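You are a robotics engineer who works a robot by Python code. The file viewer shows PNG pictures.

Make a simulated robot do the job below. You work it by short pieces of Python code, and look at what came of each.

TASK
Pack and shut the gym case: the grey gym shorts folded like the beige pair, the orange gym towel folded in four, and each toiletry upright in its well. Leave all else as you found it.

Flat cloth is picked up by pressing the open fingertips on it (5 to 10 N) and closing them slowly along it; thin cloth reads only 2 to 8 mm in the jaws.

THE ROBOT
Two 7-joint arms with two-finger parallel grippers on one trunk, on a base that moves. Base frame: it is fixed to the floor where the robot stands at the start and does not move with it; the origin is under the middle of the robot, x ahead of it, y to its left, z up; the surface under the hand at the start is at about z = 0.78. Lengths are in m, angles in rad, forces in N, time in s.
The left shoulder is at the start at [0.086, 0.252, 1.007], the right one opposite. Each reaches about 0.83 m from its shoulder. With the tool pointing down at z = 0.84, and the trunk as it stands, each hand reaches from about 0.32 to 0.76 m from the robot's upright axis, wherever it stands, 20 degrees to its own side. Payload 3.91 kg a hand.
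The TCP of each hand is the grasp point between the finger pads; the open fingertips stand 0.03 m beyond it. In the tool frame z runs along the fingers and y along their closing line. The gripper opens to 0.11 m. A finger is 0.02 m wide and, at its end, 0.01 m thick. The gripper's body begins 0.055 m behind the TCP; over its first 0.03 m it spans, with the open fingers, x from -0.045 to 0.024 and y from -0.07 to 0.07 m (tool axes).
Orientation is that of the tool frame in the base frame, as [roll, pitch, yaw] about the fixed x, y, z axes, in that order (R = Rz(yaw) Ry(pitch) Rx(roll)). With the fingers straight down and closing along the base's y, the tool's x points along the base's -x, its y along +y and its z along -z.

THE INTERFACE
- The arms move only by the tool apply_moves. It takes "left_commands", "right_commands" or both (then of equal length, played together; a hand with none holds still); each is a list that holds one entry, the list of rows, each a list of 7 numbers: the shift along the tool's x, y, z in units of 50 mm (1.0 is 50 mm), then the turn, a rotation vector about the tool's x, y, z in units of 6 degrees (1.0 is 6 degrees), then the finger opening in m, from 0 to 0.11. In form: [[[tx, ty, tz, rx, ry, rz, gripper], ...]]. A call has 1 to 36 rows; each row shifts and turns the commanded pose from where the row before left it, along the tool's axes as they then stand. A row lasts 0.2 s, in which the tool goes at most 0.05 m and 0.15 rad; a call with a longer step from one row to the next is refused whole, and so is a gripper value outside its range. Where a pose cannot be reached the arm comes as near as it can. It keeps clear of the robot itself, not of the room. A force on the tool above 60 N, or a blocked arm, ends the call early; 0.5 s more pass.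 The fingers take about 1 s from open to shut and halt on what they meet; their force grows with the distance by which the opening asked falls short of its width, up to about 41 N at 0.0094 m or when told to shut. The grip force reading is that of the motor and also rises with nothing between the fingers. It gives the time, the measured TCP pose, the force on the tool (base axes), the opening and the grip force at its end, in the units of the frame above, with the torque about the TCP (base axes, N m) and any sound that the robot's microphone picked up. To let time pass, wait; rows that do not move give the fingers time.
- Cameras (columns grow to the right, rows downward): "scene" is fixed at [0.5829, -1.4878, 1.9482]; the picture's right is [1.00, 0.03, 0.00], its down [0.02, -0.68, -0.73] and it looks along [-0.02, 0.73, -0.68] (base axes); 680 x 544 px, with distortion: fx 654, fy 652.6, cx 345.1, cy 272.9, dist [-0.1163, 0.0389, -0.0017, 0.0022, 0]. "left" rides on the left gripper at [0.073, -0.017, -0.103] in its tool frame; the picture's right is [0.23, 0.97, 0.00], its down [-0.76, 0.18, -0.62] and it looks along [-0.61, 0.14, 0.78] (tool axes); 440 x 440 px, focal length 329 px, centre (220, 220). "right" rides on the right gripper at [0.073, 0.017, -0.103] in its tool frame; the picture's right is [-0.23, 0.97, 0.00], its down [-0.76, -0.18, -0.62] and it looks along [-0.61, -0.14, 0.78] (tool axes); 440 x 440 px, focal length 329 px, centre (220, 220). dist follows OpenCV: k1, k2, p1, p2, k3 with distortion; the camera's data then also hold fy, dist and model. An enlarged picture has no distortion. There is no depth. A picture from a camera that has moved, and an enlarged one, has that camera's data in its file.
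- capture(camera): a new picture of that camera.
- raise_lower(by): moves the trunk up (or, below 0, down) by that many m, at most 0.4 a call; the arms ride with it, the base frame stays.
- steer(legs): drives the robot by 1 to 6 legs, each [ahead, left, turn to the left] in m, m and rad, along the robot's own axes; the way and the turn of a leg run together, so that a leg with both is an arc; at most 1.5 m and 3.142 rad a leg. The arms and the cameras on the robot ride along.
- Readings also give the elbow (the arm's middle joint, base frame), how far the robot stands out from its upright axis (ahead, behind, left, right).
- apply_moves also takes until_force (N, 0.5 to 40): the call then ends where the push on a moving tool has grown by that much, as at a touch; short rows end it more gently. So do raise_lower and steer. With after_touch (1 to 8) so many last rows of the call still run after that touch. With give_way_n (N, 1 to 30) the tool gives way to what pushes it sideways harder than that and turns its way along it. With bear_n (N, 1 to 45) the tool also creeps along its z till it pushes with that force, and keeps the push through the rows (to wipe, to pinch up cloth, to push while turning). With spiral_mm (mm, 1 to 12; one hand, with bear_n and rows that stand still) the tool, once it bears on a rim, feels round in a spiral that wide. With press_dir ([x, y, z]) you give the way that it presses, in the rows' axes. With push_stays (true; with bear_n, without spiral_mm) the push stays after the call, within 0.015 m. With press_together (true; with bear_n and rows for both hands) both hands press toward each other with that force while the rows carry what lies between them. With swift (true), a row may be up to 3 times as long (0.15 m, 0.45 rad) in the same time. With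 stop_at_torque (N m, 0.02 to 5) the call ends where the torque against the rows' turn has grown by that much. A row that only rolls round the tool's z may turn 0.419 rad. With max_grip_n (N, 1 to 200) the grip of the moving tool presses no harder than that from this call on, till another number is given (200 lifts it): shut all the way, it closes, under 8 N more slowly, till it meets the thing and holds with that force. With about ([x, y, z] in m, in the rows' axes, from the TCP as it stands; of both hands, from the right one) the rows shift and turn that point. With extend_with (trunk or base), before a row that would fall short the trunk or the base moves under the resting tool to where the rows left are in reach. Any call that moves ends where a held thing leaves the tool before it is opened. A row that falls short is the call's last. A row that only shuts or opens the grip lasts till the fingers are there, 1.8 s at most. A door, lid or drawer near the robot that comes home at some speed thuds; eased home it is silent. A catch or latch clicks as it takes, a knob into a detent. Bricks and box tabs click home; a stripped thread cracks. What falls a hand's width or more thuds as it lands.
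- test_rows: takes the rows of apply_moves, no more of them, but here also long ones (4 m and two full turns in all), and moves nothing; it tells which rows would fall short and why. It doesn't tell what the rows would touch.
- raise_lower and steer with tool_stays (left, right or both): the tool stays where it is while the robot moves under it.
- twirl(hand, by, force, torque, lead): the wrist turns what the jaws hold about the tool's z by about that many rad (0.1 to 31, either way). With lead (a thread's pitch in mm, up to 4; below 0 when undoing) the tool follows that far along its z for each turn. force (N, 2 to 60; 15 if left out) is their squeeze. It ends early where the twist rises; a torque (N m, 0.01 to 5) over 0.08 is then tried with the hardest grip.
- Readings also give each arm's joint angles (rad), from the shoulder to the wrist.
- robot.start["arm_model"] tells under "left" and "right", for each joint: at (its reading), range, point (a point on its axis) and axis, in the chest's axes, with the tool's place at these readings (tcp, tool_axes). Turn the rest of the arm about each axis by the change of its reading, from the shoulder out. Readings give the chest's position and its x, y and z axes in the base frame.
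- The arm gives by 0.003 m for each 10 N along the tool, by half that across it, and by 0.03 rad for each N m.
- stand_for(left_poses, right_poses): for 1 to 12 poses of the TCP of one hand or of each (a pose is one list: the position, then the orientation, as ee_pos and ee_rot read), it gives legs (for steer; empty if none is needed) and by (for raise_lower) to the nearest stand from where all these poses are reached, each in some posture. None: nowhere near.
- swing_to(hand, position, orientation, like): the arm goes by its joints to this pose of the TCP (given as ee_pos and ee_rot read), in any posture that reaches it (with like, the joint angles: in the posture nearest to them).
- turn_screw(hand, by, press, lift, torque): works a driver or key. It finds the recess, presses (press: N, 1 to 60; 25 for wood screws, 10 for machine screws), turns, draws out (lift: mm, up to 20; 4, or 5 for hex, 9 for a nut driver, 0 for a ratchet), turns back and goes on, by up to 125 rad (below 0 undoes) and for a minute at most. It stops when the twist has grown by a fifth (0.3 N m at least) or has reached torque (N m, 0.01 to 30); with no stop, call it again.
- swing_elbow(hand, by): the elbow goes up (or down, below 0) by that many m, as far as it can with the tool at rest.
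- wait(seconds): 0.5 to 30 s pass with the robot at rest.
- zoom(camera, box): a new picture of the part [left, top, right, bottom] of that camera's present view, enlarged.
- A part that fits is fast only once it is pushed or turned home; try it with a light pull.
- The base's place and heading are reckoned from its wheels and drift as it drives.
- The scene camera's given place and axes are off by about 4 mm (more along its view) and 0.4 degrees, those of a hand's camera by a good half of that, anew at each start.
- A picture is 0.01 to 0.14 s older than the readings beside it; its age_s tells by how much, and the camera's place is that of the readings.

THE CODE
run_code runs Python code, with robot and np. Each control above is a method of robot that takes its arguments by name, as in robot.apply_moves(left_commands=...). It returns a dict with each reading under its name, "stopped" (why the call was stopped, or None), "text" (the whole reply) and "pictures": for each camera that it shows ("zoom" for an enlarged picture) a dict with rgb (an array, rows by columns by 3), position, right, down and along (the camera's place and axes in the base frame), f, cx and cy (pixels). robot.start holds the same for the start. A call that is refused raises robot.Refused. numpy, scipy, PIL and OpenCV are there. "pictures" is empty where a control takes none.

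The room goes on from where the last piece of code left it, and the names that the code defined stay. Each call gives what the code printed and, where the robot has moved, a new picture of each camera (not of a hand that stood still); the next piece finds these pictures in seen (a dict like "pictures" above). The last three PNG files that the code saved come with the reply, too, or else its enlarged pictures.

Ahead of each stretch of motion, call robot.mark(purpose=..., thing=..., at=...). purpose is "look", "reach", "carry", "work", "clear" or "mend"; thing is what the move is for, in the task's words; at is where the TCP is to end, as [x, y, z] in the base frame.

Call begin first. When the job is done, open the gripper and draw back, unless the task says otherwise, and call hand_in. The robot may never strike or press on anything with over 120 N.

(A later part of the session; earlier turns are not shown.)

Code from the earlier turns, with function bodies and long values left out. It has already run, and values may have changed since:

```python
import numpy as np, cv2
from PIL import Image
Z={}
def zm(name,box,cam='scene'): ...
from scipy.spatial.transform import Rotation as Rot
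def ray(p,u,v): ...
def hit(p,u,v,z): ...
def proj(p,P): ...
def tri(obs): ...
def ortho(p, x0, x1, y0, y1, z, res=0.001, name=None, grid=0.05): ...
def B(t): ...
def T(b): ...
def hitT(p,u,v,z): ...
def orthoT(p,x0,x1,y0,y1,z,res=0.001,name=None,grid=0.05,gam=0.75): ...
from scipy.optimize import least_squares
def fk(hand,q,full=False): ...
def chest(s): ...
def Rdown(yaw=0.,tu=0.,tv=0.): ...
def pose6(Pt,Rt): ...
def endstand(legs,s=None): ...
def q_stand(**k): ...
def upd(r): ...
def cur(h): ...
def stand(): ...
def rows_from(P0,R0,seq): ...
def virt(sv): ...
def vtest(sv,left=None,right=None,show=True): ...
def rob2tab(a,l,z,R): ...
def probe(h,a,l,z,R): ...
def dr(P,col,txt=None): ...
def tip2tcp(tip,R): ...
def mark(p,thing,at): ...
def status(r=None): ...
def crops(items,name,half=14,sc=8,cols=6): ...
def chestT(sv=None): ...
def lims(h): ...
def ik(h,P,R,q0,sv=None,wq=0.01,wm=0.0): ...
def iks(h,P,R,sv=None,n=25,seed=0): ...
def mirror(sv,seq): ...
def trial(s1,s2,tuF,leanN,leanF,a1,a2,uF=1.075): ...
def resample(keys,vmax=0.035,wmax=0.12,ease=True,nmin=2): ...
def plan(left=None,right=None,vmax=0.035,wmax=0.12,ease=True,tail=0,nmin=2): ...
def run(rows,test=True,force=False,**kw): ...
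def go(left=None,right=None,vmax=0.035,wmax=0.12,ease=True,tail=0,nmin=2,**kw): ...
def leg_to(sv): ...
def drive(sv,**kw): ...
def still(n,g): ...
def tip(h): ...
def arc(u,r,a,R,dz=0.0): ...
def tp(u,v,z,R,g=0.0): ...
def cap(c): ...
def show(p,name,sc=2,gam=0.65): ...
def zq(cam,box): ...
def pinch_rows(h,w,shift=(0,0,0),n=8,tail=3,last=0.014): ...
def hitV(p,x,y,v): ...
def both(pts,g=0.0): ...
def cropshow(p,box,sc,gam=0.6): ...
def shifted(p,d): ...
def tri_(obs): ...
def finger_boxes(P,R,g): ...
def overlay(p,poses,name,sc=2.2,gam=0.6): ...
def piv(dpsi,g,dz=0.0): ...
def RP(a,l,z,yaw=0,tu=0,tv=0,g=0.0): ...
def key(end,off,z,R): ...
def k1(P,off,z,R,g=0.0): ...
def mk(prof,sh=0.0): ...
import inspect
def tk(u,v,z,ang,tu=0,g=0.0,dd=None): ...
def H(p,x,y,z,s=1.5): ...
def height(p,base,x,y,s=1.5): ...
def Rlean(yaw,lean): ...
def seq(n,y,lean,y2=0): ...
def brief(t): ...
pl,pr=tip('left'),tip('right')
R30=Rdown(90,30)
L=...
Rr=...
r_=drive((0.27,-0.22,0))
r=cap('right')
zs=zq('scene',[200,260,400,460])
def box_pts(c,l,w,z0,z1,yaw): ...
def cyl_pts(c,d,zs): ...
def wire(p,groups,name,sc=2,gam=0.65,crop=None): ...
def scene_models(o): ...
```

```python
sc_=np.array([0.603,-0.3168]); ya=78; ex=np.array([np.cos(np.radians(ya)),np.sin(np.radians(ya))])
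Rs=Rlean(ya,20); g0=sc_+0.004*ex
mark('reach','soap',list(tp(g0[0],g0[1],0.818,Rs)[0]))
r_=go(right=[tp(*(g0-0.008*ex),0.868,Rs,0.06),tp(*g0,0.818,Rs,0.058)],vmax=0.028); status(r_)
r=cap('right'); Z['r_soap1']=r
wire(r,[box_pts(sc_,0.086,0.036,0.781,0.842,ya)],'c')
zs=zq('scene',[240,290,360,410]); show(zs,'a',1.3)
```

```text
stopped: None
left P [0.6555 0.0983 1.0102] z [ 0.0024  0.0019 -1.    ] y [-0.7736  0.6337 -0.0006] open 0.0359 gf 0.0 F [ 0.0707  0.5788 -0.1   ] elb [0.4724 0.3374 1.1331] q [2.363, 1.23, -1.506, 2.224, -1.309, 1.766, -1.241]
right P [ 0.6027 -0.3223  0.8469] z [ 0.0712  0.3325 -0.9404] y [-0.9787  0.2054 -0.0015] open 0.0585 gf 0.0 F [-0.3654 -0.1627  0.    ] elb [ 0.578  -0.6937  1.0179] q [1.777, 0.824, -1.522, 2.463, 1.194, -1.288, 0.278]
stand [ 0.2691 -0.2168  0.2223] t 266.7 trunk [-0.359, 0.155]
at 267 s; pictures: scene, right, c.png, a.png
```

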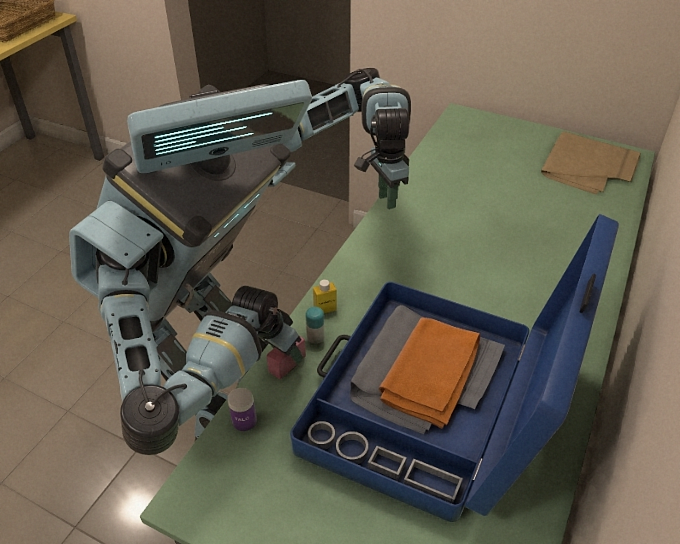

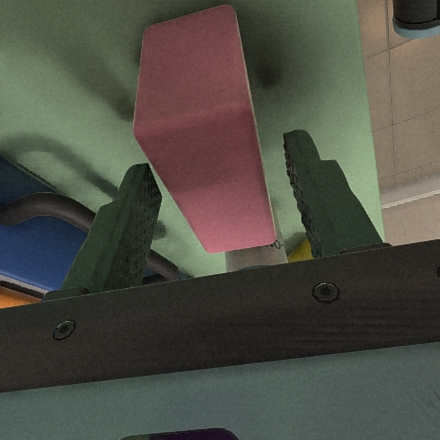

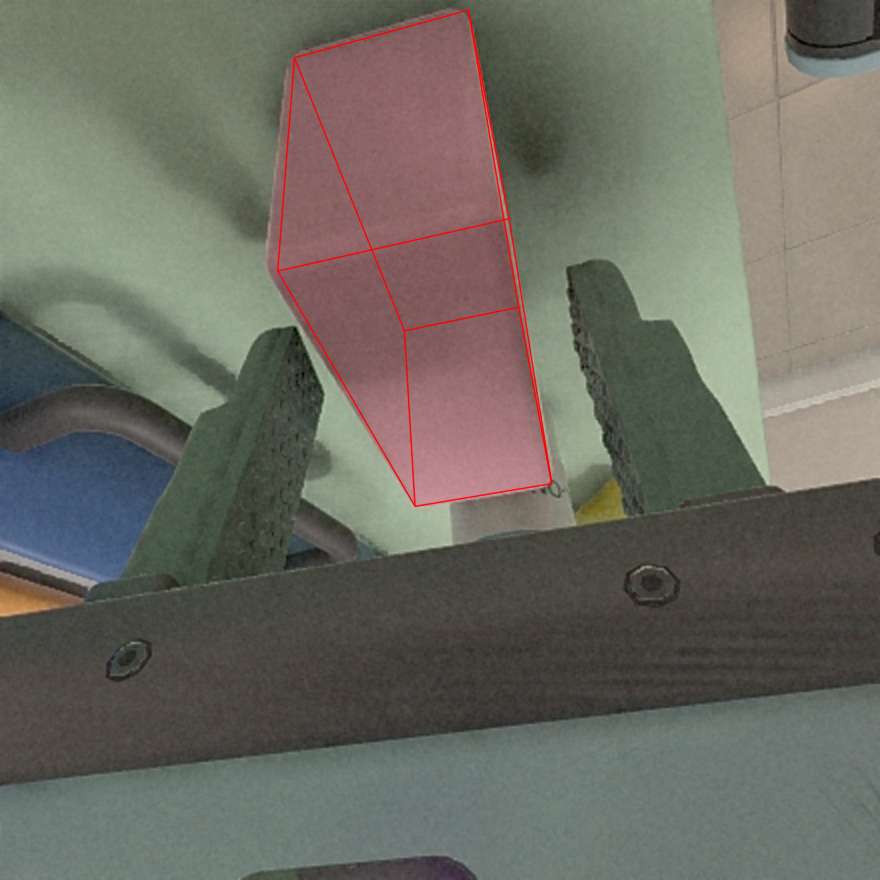

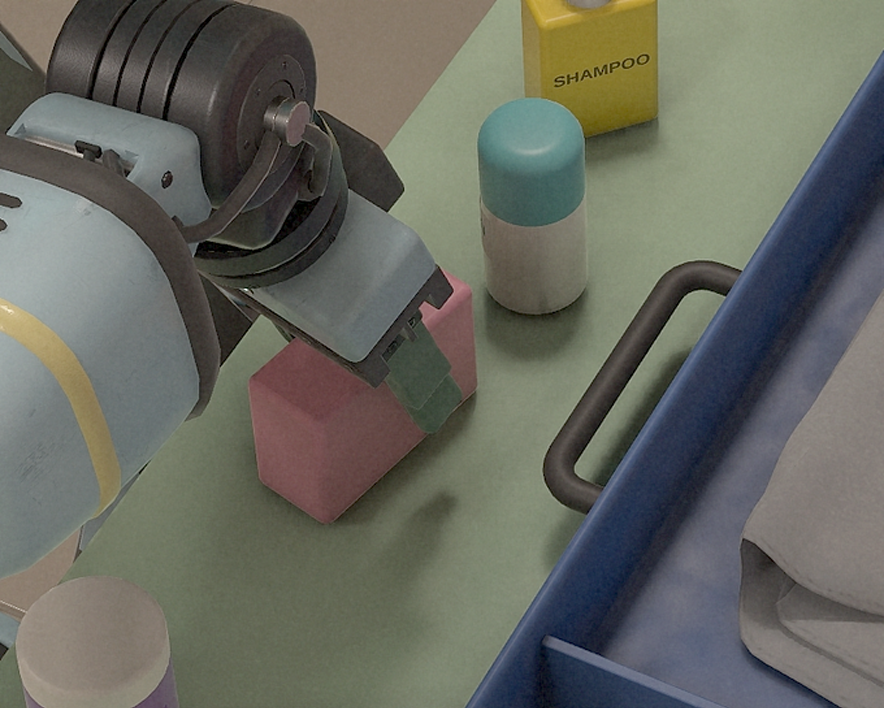

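```python
r_=run({'right':still(1,0.0)},test=False,max_grip_n=16); status(r_)
t0=tip('right'); 
# soap in the tool frame
P_,R_=cur('right'); soap_in=(R_.T@(np.array([*sc_,0.781])-P_)); print('soap base in tool',soap_in)
rs=cap('right'); Z['r_soap2']=rs
mark('carry','soap',[1.003,-0.456,0.85])
r_=go(right=[tp(t0[0]+0.003,t0[1],0.87,Rs),tp(0.66,-0.325,0.915,Rlean(62,20)),tp(0.84,-0.39,0.915,Rlean(12,20))],vmax=0.04,wmax=0.13); status(r_)
r=cap('right'); Z['r_wells1']=r
def wells(o,z=0.806):
    o=np.array(o[:2]); 
    return [cyl_pts(np.array([0.7704,-0.4727])+o,0.0446,[z]),cyl_pts(np.array([0.8396,-0.4727])+o,0.055,[z]),box_pts(np.array([0.9164,-0.4728])+o,0.054,0.034,z,z,0),box_pts(np.array([1.0132,-0.473])+o,0.092,0.042,z,z,0)]
wire(r,wells((-0.004,0.017)),'c')
```

```text
stopped: None
left P [0.6555 0.0983 1.0102] z [ 0.0024  0.0019 -1.    ] y [-0.7736  0.6337 -0.0006] open 0.0359 gf 0.1 F [-0.122   0.2741 -0.1   ] elb [0.4724 0.3374 1.1331] q [2.363, 1.23, -1.506, 2.224, -1.309, 1.766, -1.241]
right P [ 0.6029 -0.3222  0.8469] z [ 0.0712  0.3325 -0.9404] y [-0.9787  0.2054 -0.0015] open 0.0377 gf 13.0 F [-0.4668 -0.4268  0.3   ] elb [ 0.578  -0.6937  1.0179] q [1.777, 0.824, -1.522, 2.463, 1.194, -1.288, 0.278]
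stand [ 0.2691 -0.2168  0.2223] t 268.3 trunk [-0.359, 0.155]
soap base in tool [0.0174 0.0011 0.0638]
stopped: None
left P [0.6555 0.0982 1.0102] z [ 0.0024  0.0019 -1.    ] y [-0.7736  0.6337 -0.0006] open 0.0359 gf 0.0 F [0.  0.  0.1] elb [0.4726 0.3375 1.1339] q [2.361, 1.232, -1.508, 2.224, -1.311, 1.765, -1.241]
right P [ 0.8294 -0.3925  0.9424] z [ 0.3299  0.0748 -0.9411] y [-0.2093  0.9778  0.0043] open 0.0377 gf 13.1 F [-0.2334 -0.2134 -0.9   ] elb [ 0.6097 -0.6689  1.0751] q [1.997, 0.726, -1.367, 1.864, 1.269, -1.508, 0.908]
stand [ 0.2691 -0.2168  0.2223] t 271.7 trunk [-0.359, 0.155]
at 272 s; pictures: scene, right, c.png
```

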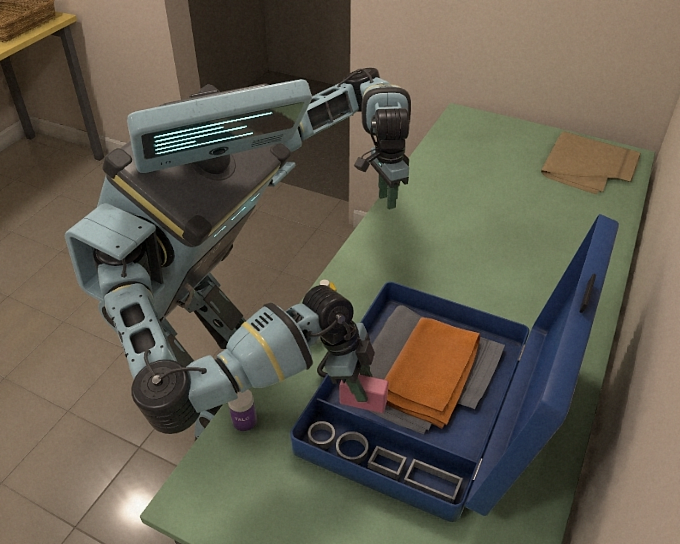

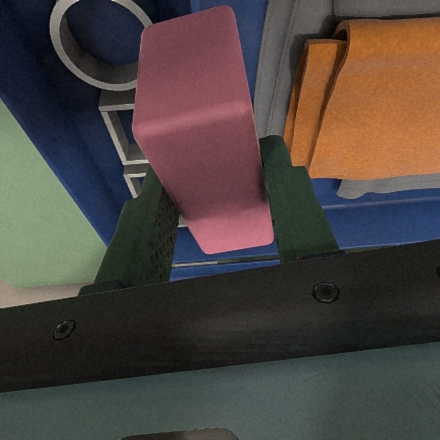

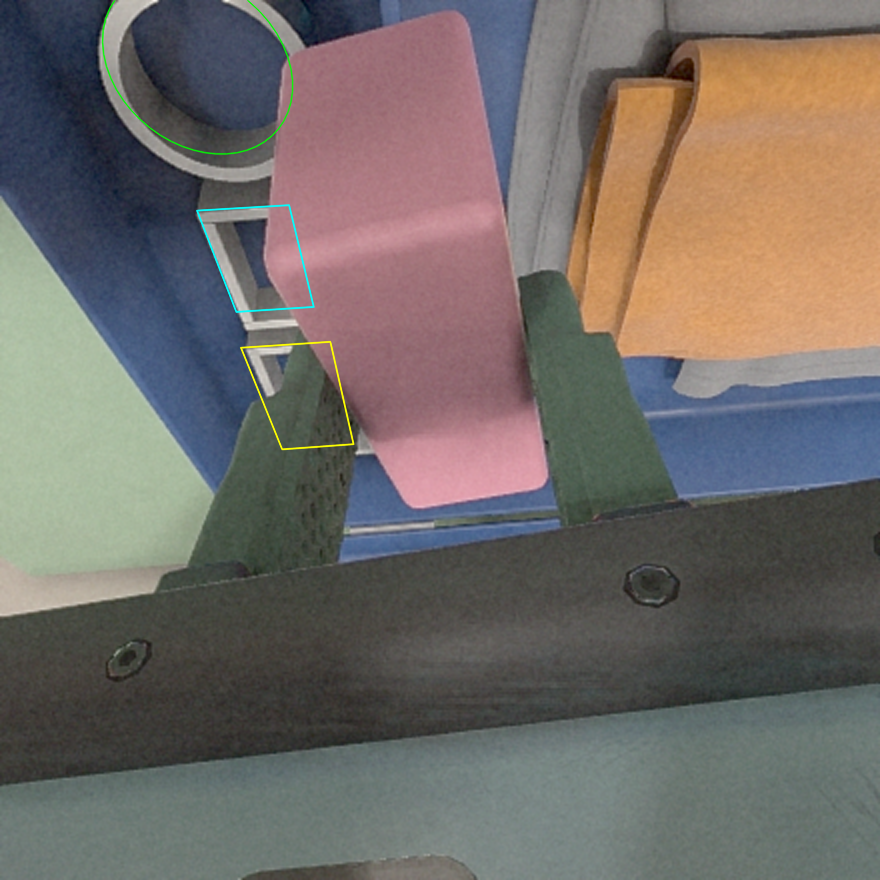

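```python
zr=zq('right',[30,0,240,230]); print(zr['rgb'].shape); Z['r_wells1z']=zr
wire(zr,wells((0.001,0.022)),'c',2)
show(zr,'b',2)
```

```text
(440, 440, 3)
at 272 s; pictures: c.png, b.png
```

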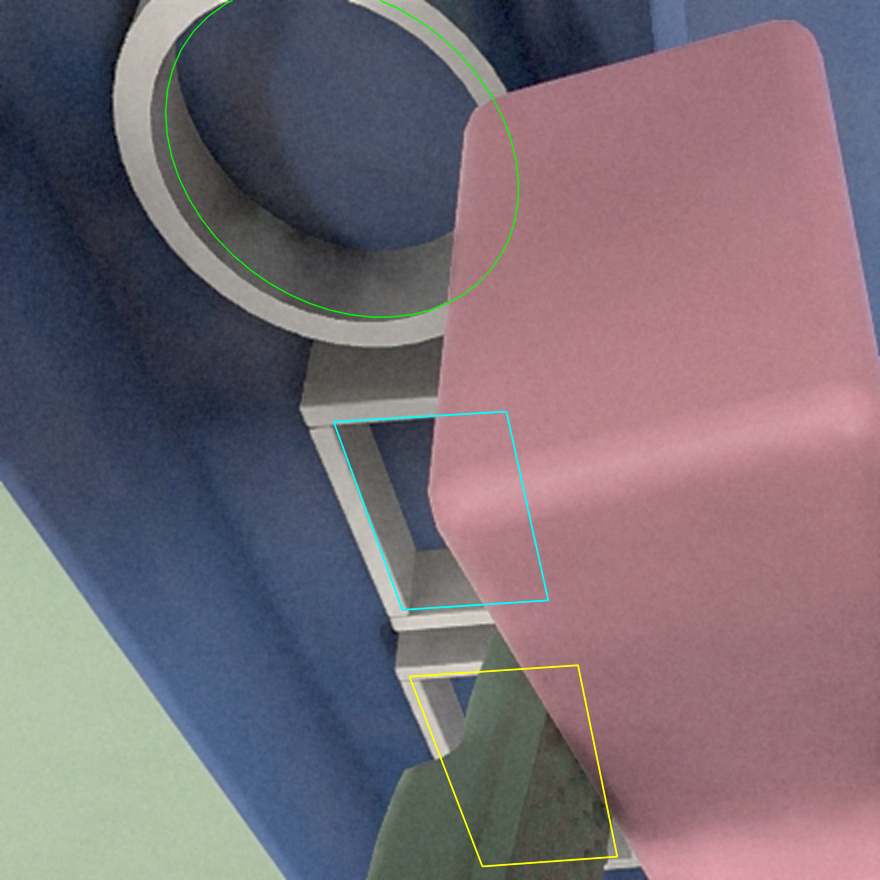

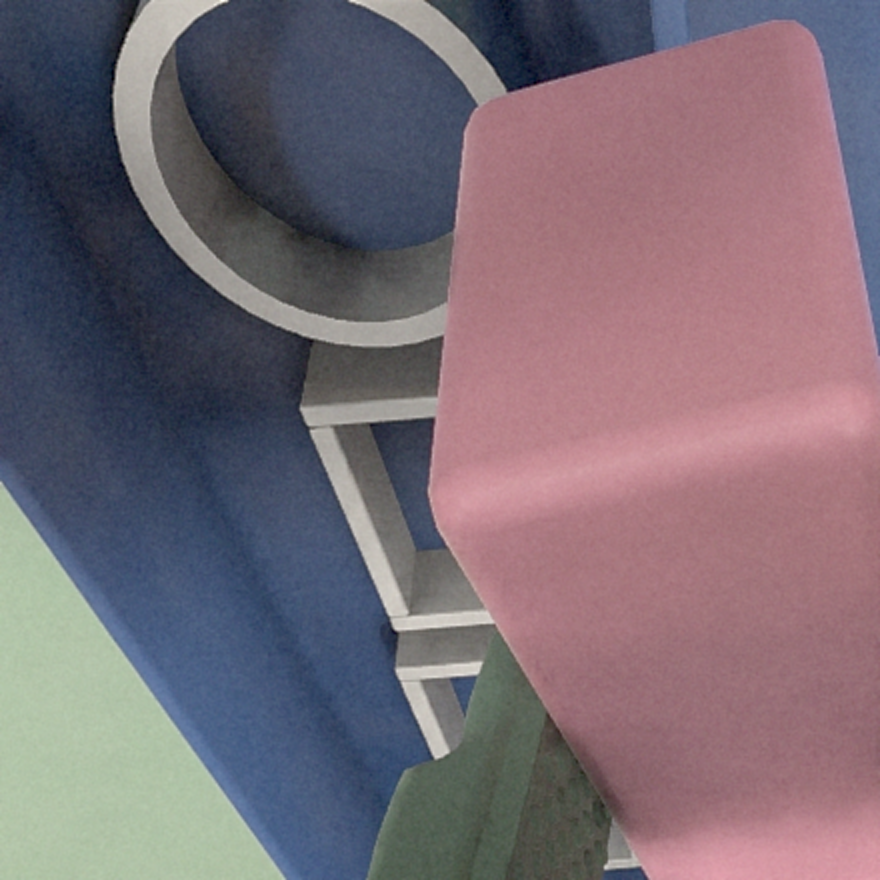

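```python
ring=[(151,110),(159,165),(200,245),(270,300),(350,320),(420,316),(172,40),(215,7),(380,7),(440,55),(475,100)]
corn=[((333,426),(0.9164-0.027,-0.4728-0.017)),((409,613),(0.9164+0.027,-0.4728-0.017)),((420,680),(1.0132-0.046,-0.473-0.021))]
C0=np.array([0.9164,-0.4728])
def wmap(x,p):
    a=np.radians(x[2]); Rm=np.array([[np.cos(a),-np.sin(a)],[np.sin(a),np.cos(a)]]); return C0+Rm@(np.array(p)-C0)+x[:2]
def res(x,zfix=None):
    z=x[3] if zfix is None else zfix; o=[]
    for q in ring: o.append(np.linalg.norm(H(zr,*q,z,2)[:2]-wmap(x,(0.8396,-0.4727)))-0.0275)
    for q,p in corn: o+=list(H(zr,*q,z,2)[:2]-wmap(x,p))
    return np.array(o)*1000
for zf in (None,0.806):
    s=least_squares(res,[0,0.02,0,0.806],args=(zf,)); print(s.x,np.round(s.fun,1))
    print([wmap(s.x,p) for p in [(0.7704,-0.4727),(0.8396,-0.4727),(0.9164,-0.4728),(1.0132,-0.473)]])
# soap in the hand now
P_,R_=cur('right')
def held_box(P_,R_,base_in,Rgrip,l,w,h,yaw):
    Rb=R_@Rgrip.T; b=P_+R_@base_in
    return [np.array([b+Rb@(x-np.array([0,0,0])) for x in ln]) for ln in box_pts((0,0),l,w,0,h,yaw)]
Rg=Rot.from_euler('z',0).as_matrix()@Rlean(78,20)
wire(r,[held_box(P_,R_,np.array([0.0174,0.0,0.0638]),Rg,0.087,0.038,0.061,78)],'c')
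```

```text
[0.0013 0.0226 2.2023 0.8067] [-0.2 -0.3  0.6  0.8 -0.1  0.5  0.2 -0.2  0.7  0.  -0.1 -0.4  0.3 -0.3 -0.1 -0.1  0. ]
[array([ 0.7718, -0.4557]), array([ 0.8409, -0.4531]), array([ 0.9177, -0.4502]), array([ 1.0144, -0.4467])]
[0.0017 0.0224 2.2168 0.806 ] [-0.1 -0.2  0.6  0.8 -0.1  0.5  0.3 -0.   0.9  0.2  0.1 -0.3  0.3 -0.  -0.1  0.3 -0. ]
[array([ 0.7723, -0.456 ]), array([ 0.8414, -0.4533]), array([ 0.9181, -0.4504]), array([ 1.0149, -0.4469])]
at 272 s; pictures: c.png
```

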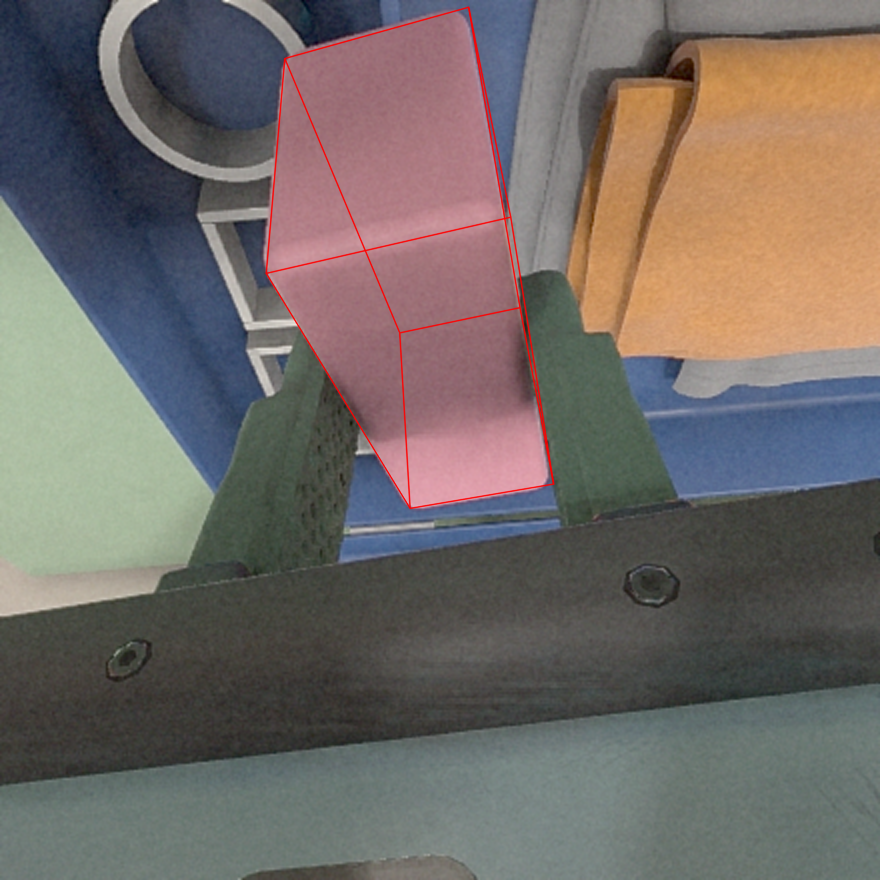

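```python
WX=np.array([0.0014,0.0225,2.2,0.8065])
WLr={n:wmap(WX,p) for n,p in [('roll',(0.7704,-0.4727)),('talc',(0.8396,-0.4727)),('shampoo',(0.9164,-0.4728)),('soap',(1.0132,-0.473))]}
def put(base,z,R,base_in,g=0.0): return (np.array([base[0],base[1],z])-R@base_in,R,g)
bi=np.array([0.0174,0.0,0.0638]); Rp=Rlean(2.2,20); w=WLr['soap']
r_=go(right=[put(w+[-0.045,0.008],0.868,Rlean(4,20),bi),put(w,0.845,Rp,bi),put(w,0.813,Rp,bi)],vmax=0.03); status(r_)
r=cap('right'); P_,R_=cur('right'); print('base',P_+R_@bi)
def wellsR(z=0.8065): return [cyl_pts(WLr['roll'],0.0446,[z]),cyl_pts(WLr['talc'],0.055,[z]),box_pts(WLr['shampoo'],0.054,0.034,z,z,2.2),box_pts(WLr['soap'],0.092,0.042,z,z,2.2)]
wire(r,wellsR(),'c')
zs=zq('scene',[380,420,490,520]); show(zs,'a',1.5)
```

```text
stopped: None
left P [0.6557 0.0983 1.0102] z [ 0.0024  0.0019 -1.    ] y [-0.7736  0.6337 -0.0006] open 0.0359 gf 0.1 F [ 0.0914  0.0407 -0.5   ] elb [0.4728 0.3374 1.133 ] q [2.363, 1.23, -1.506, 2.224, -1.309, 1.766, -1.241]
right P [ 1.0097 -0.4479  0.8784] z [ 0.3483  0.0129 -0.9373] y [-0.0381  0.9993 -0.0004] open 0.0377 gf 13.2 F [-0.4568 -0.2034 -0.9   ] elb [ 0.6584 -0.5692  1.056 ] q [1.96, 0.393, -1.395, 0.895, 1.234, -1.269, 0.478]
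stand [ 0.2691 -0.2168  0.2223] t 274.1 trunk [-0.359, 0.155]
base [ 1.0156 -0.4477  0.8125]
at 274 s; pictures: scene, right, c.png, a.png
```

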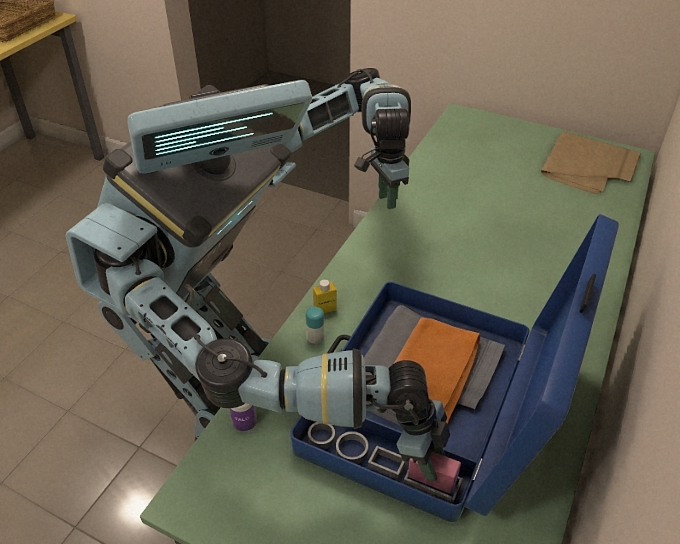

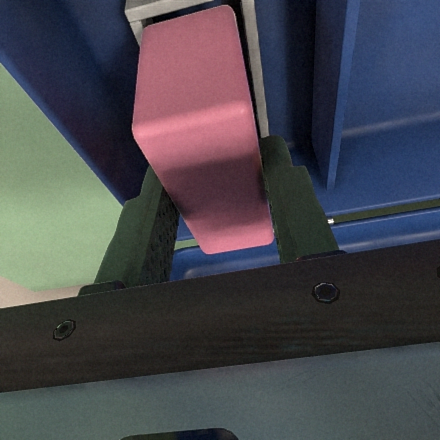

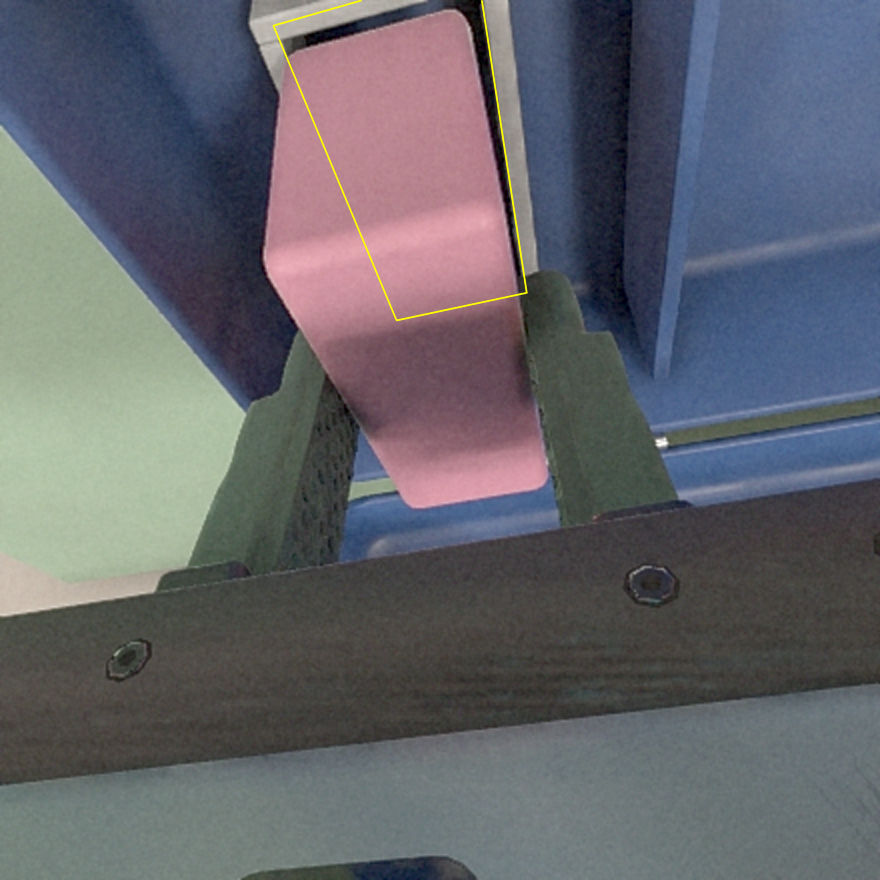

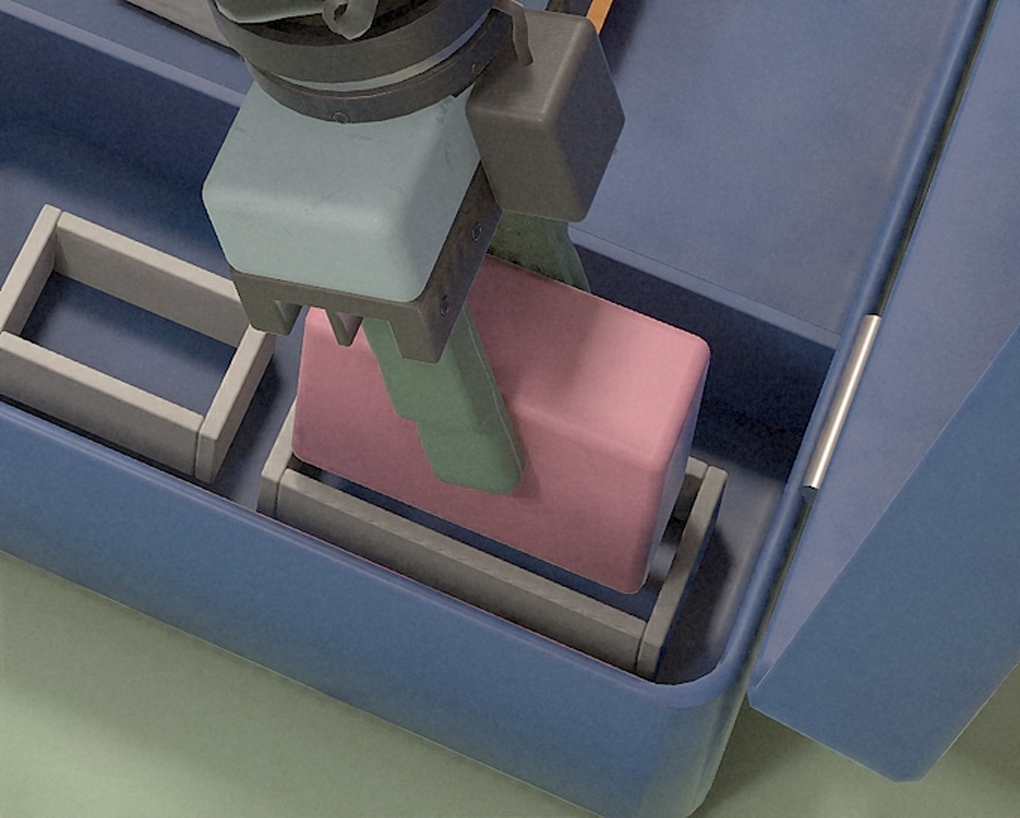

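```python
w=np.array([1.0157,-0.4468])
r_=go(right=[put(w,0.808,Rp,bi),put(w,0.780,Rp,bi)],vmax=0.005,ease=False,until_force=4); status(r_)
P_,R_=cur('right'); print('base',P_+R_@bi)
r=cap('right'); show(r,'c',1.5)
zs=zq('scene',[380,420,490,520]); show(zs,'a',1.2)
```

```text
STOPPED stopped in row 3 (right hand): the force on the tool changed by as much as was asked; the commanded pose now lies on the row's line, as far along as the tool got
stopped: stopped in row 3 (right hand): the force on the tool changed by as much as was asked; the commanded pose now lies on the row's line, as far along as the tool got
left P [0.6555 0.0982 1.0101] z [ 0.0024  0.0019 -1.    ] y [-0.7736  0.6337 -0.0006] open 0.0359 gf 0.1 F [-0.2134  0.2334 -0.1   ] elb [0.4728 0.3374 1.133 ] q [2.363, 1.23, -1.506, 2.224, -1.309, 1.766, -1.241]
right P [ 1.01   -0.4468  0.8729] z [ 0.3418  0.0102 -0.9397] y [-0.039   0.9992 -0.0034] open 0.0377 gf 13.0 F [ 0.9649 -0.4461 -0.3   ] elb [ 0.6591 -0.5658  1.0541] q [1.953, 0.38, -1.393, 0.876, 1.229, -1.267, 0.471]
stand [ 0.2691 -0.2168  0.2223] t 275.3 trunk [-0.359, 0.155]
base [ 1.0154 -0.4469  0.807 ]
at 275 s; pictures: scene, right, c.png, a.png
```

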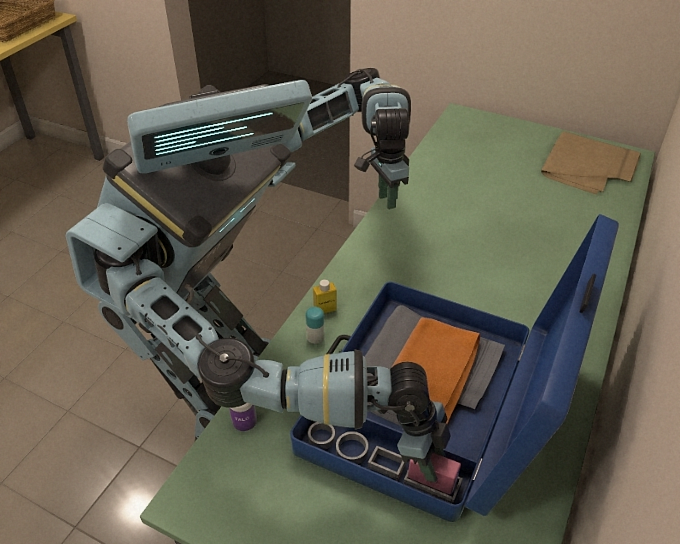

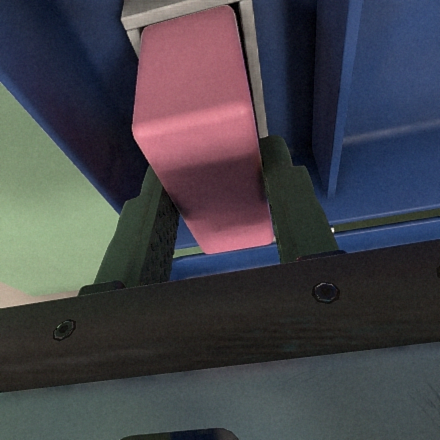

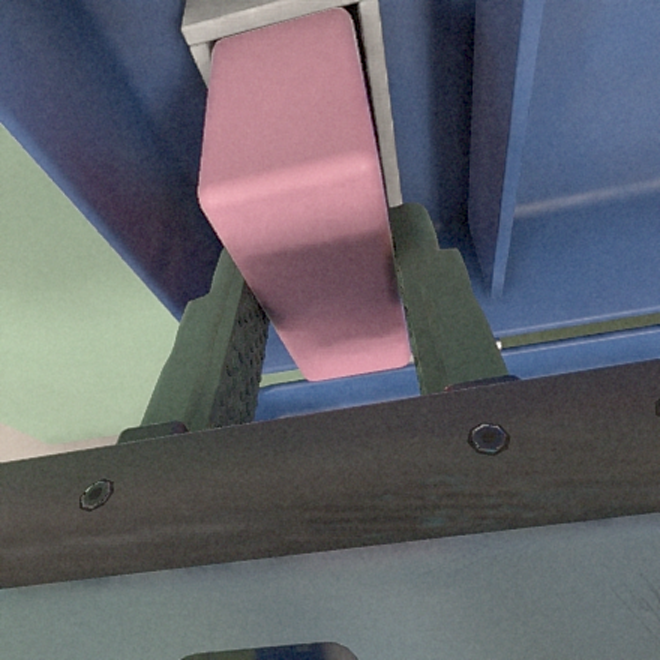

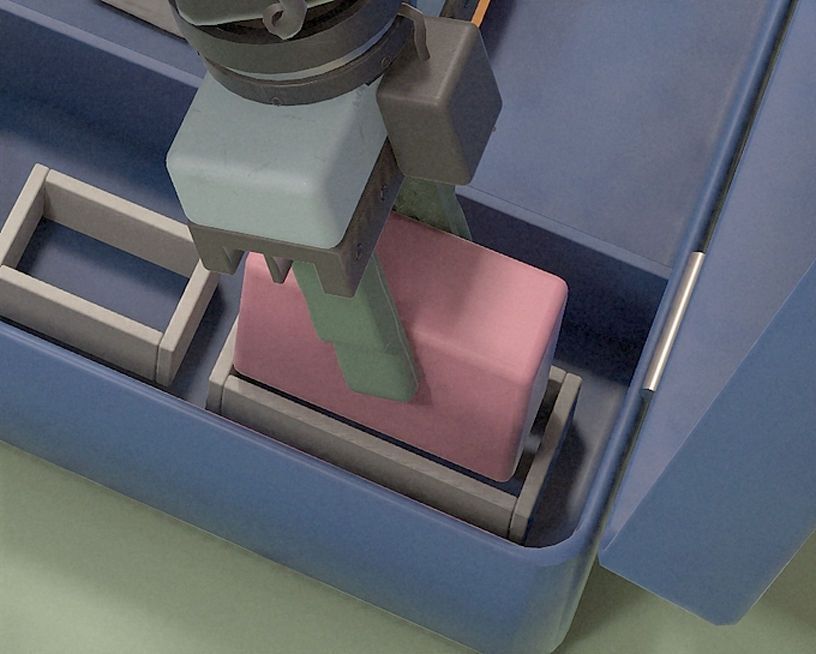

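```python
w=np.array([1.0173,-0.4467])
rows={'right':rows_from(*cur('right'),[put(w,0.8072,Rp,bi)]+[put(w,z,Rp,bi) for z in (0.803,0.798,0.793,0.788,0.784,0.780)])}
r_=run(rows,until_force=5); status(r_)
P_,R_=cur('right'); print('base',P_+R_@bi)
r=cap('right'); show(r,'c',1.5)
zs=zq('scene',[380,420,490,520]); show(zs,'a',1.2)
```

```text
STOPPED stopped in row 7 (right hand): the force on the tool changed by as much as was asked; the commanded pose now lies on the row's line, as far along as the tool got
stopped: stopped in row 7 (right hand): the force on the tool changed by as much as was asked; the commanded pose now lies on the row's line, as far along as the tool got
left P [0.6554 0.0984 1.0102] z [ 0.0024  0.0019 -1.    ] y [-0.7736  0.6337 -0.0006] open 0.0359 gf 0.0 F [ 0.2641 -0.1014 -0.5   ] elb [0.4728 0.3374 1.133 ] q [2.363, 1.23, -1.506, 2.224, -1.307, 1.766, -1.241]
right P [ 1.0118 -0.4465  0.8528] z [ 0.3397  0.0159 -0.9404] y [-0.0375  0.9993  0.0034] open 0.0377 gf 13.2 F [-0.4568 -0.2034  0.5   ] elb [ 0.6596 -0.56    1.043 ] q [1.92, 0.365, -1.382, 0.838, 1.22, -1.236, 0.452]
stand [ 0.2691 -0.2167  0.2223] t 277.4 trunk [-0.359, 0.155]
base [ 1.0171 -0.4461  0.7869]
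at 277 s; pictures: scene, right, c.png, a.png
```

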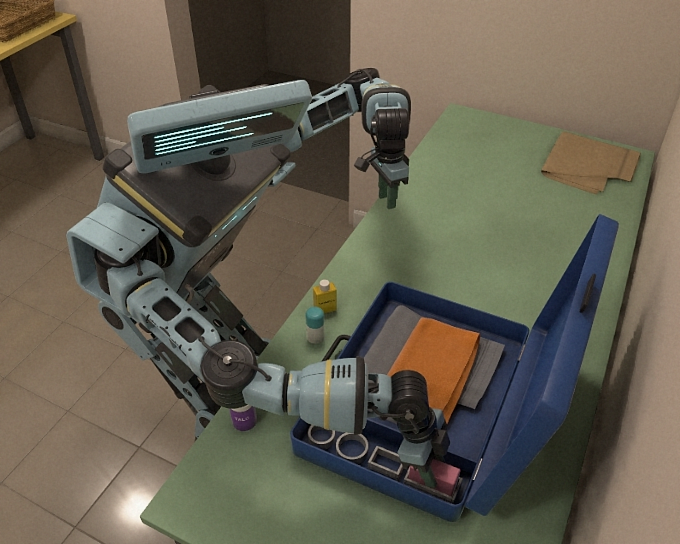

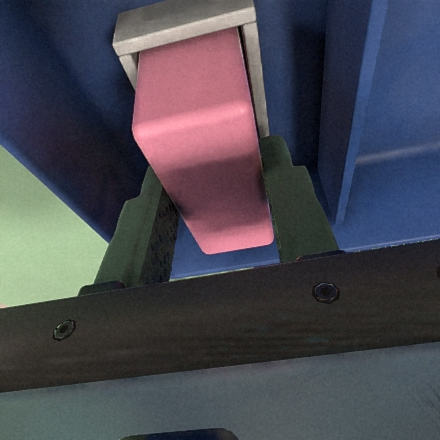

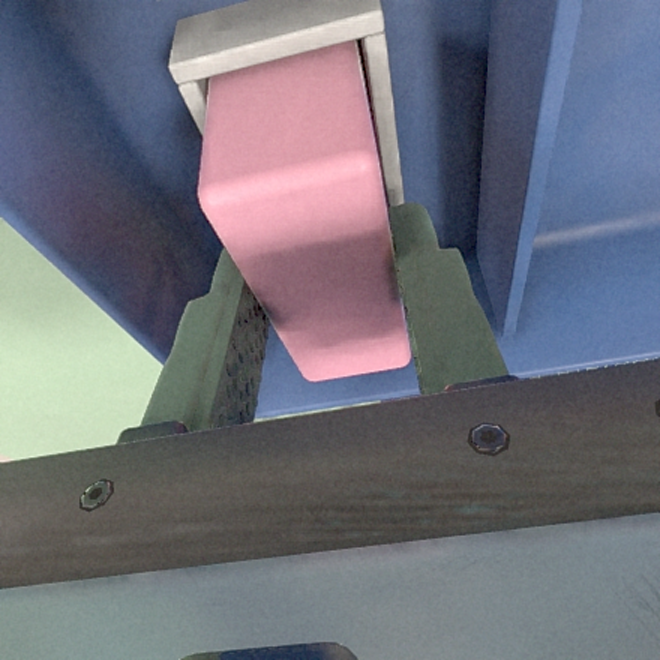

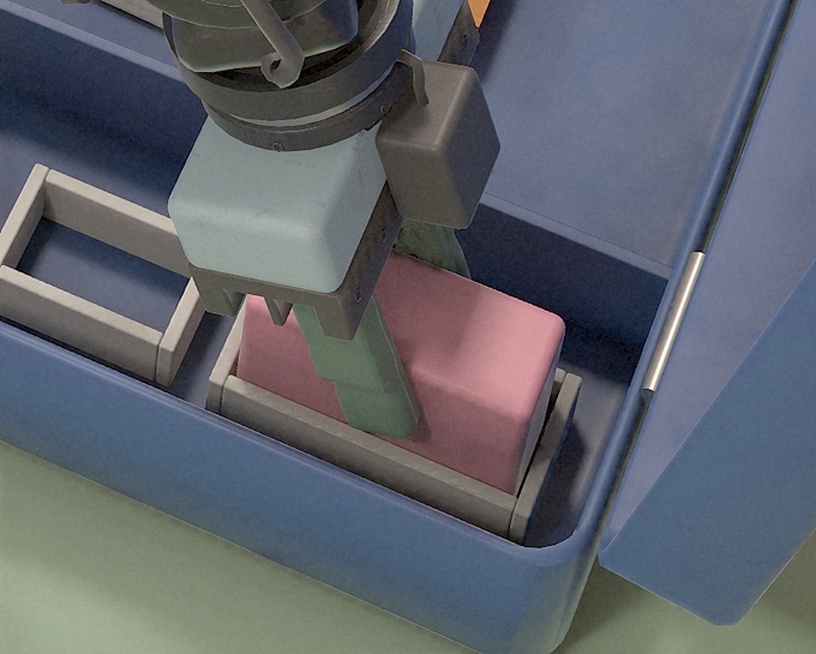

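```python
mark('clear','soap',[0.99,-0.447,0.92])
r_=run({'right':still(1,0.048)},test=False)
t0=tip('right'); sh=wmap(WX,(0.606,-0.133)); print(sh)
Rh=Rdown(46.2)
mark('reach','shampoo',[sh[0],sh[1],0.858])
r_=go(right=[tp(t0[0]-0.012,t0[1],0.87,Rp,0.048),tp(0.93,-0.41,0.925,Rlean(10,16),0.048),tp(0.68,-0.19,0.935,Rlean(40,3),0.05),tp(sh[0],sh[1],0.895,Rh,0.052)],vmax=0.045,wmax=0.13); status(r_)
r=cap('right'); Z['r_sh0']=r
wire(r,[box_pts(sh,0.050,0.028,0.781,0.851,46.2),cyl_pts(sh,0.021,[0.867])],'c')
zs=zq('scene',[380,420,490,520]); show(zs,'a',1.2)
```

```text
[ 0.5946 -0.1227]
stopped: None
left P [0.6555 0.0982 1.0103] z [ 0.0024  0.0019 -1.    ] y [-0.7736  0.6337 -0.0006] open 0.0359 gf 0.1 F [-0.2334 -0.2134  0.    ] elb [0.4728 0.3374 1.133 ] q [2.363, 1.23, -1.506, 2.224, -1.309, 1.766, -1.241]
right P [ 0.5952 -0.1215  0.9256] z [-0.0039 -0.0018 -1.    ] y [-0.7205  0.6935  0.0016] open 0.0507 gf 0.1 F [ 0.2134 -0.2334 -0.3   ] elb [ 0.6714 -0.4191  1.0858] q [2.063, -0.061, -1.484, 1.855, 1.567, -1.667, 1.114]
stand [ 0.2691 -0.2168  0.2223] t 281.4 trunk [-0.359, 0.155]
at 281 s; pictures: scene, right, c.png, a.png
```

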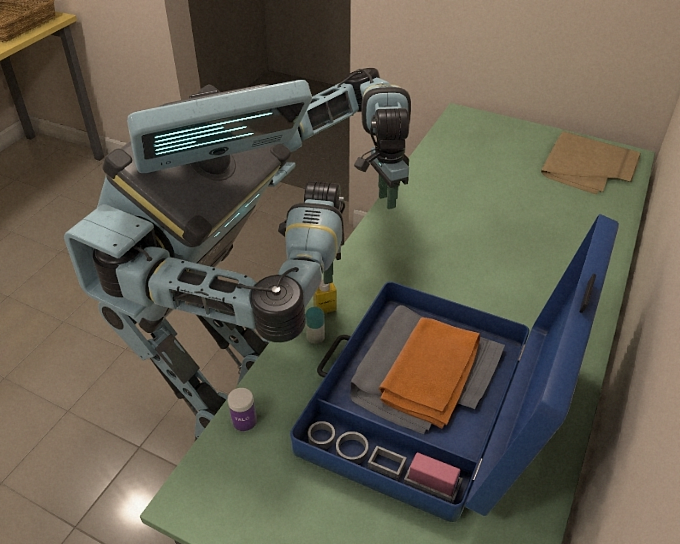

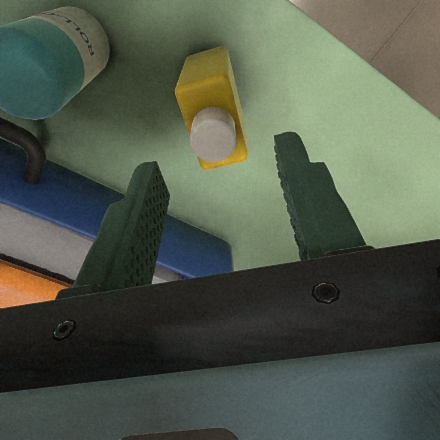

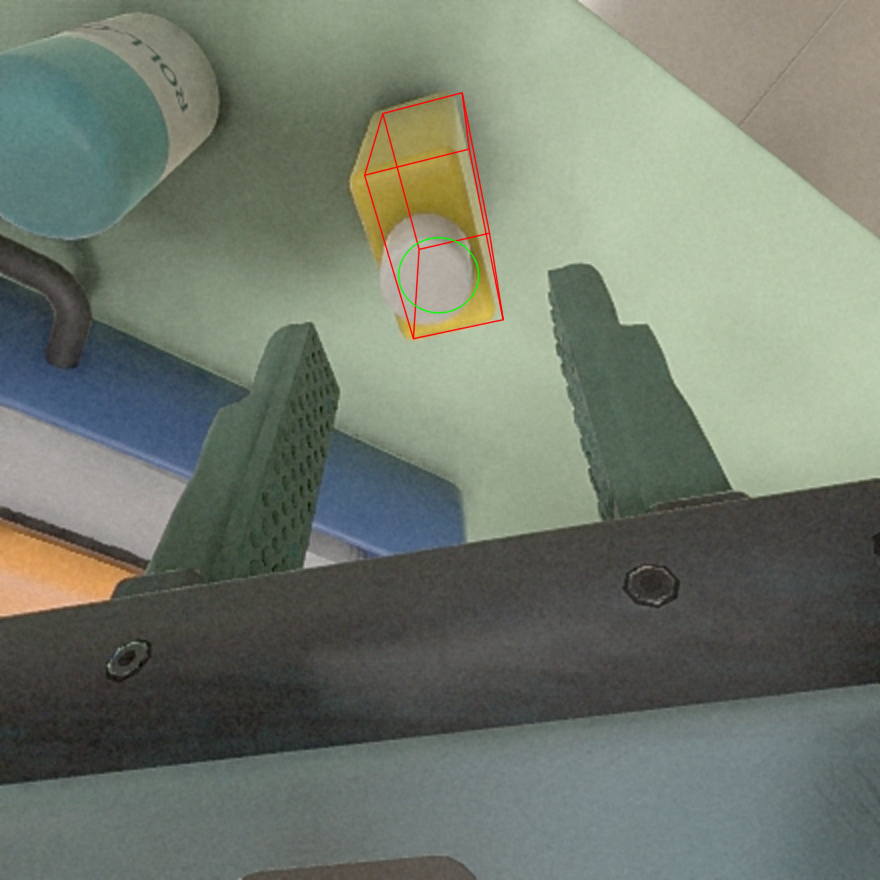

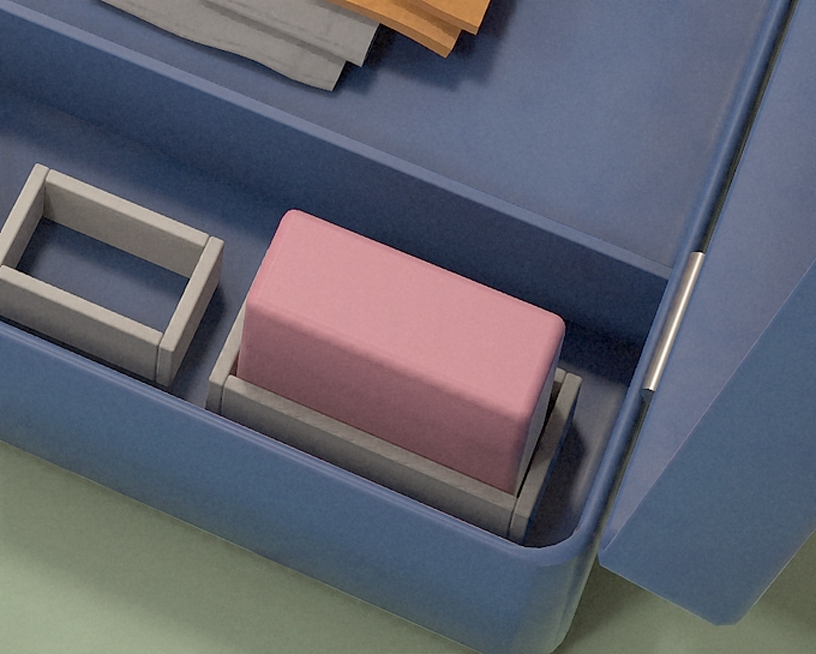

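```python
c=np.array([H(r,*q,0.850,2) for q in [(348,180),(460,150),(497,322),(406,341)]]); print(c,c.mean(0),np.linalg.norm(c[1]-c[0]),np.linalg.norm(c[2]-c[1]),np.degrees(np.arctan2(*((c[2]+c[3]-c[0]-c[1])[[1,0]]))))
sh=c.mean(0)[:2]; ya=float(np.degrees(np.arctan2(*((c[2]+c[3]-c[0]-c[1])[[1,0]])))); ya=(ya+46.2)/2; Rh=Rdown(ya)
r_=go(right=[tp(*sh,0.865,Rh,0.048),tp(*sh,0.827,Rh,0.046)],vmax=0.028)
r_=run({'right':still(1,0.0)},test=False,max_grip_n=12); status(r_)
r=cap('right'); Z['r_sh1']=r
wire(r,[box_pts(sh,0.050,0.030,0.781,0.851,ya),cyl_pts(sh,0.022,[0.867])],'c')
```

```text
[[ 0.5912 -0.1533  0.85  ]
 [ 0.5689 -0.1325  0.85  ]
 [ 0.6038 -0.0954  0.85  ]
 [ 0.6245 -0.1153  0.85  ]] [ 0.5971 -0.1241  0.85  ] 0.03045805182584187 0.05098112284989034 47.684904451683984
stopped: None
left P [0.6555 0.0982 1.0102] z [ 0.0024  0.0019 -1.    ] y [-0.7736  0.6337 -0.0006] open 0.0359 gf 0.2 F [ 0.112  -0.4974 -0.1   ] elb [0.4726 0.3376 1.1341] q [2.361, 1.232, -1.508, 2.224, -1.311, 1.765, -1.241]
right P [ 0.5973 -0.1245  0.8563] z [-0.0012  0.0011 -1.    ] y [-0.7315  0.6819  0.0016] open 0.03 gf 12.6 F [ 0.0713 -0.4061 -0.1   ] elb [ 0.6698 -0.4252  1.051 ] q [1.965, -0.044, -1.616, 1.852, 1.435, -1.566, 1.082]
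stand [ 0.2691 -0.2168  0.2223] t 284.1 trunk [-0.359, 0.155]
at 284 s; pictures: scene, right, c.png
```

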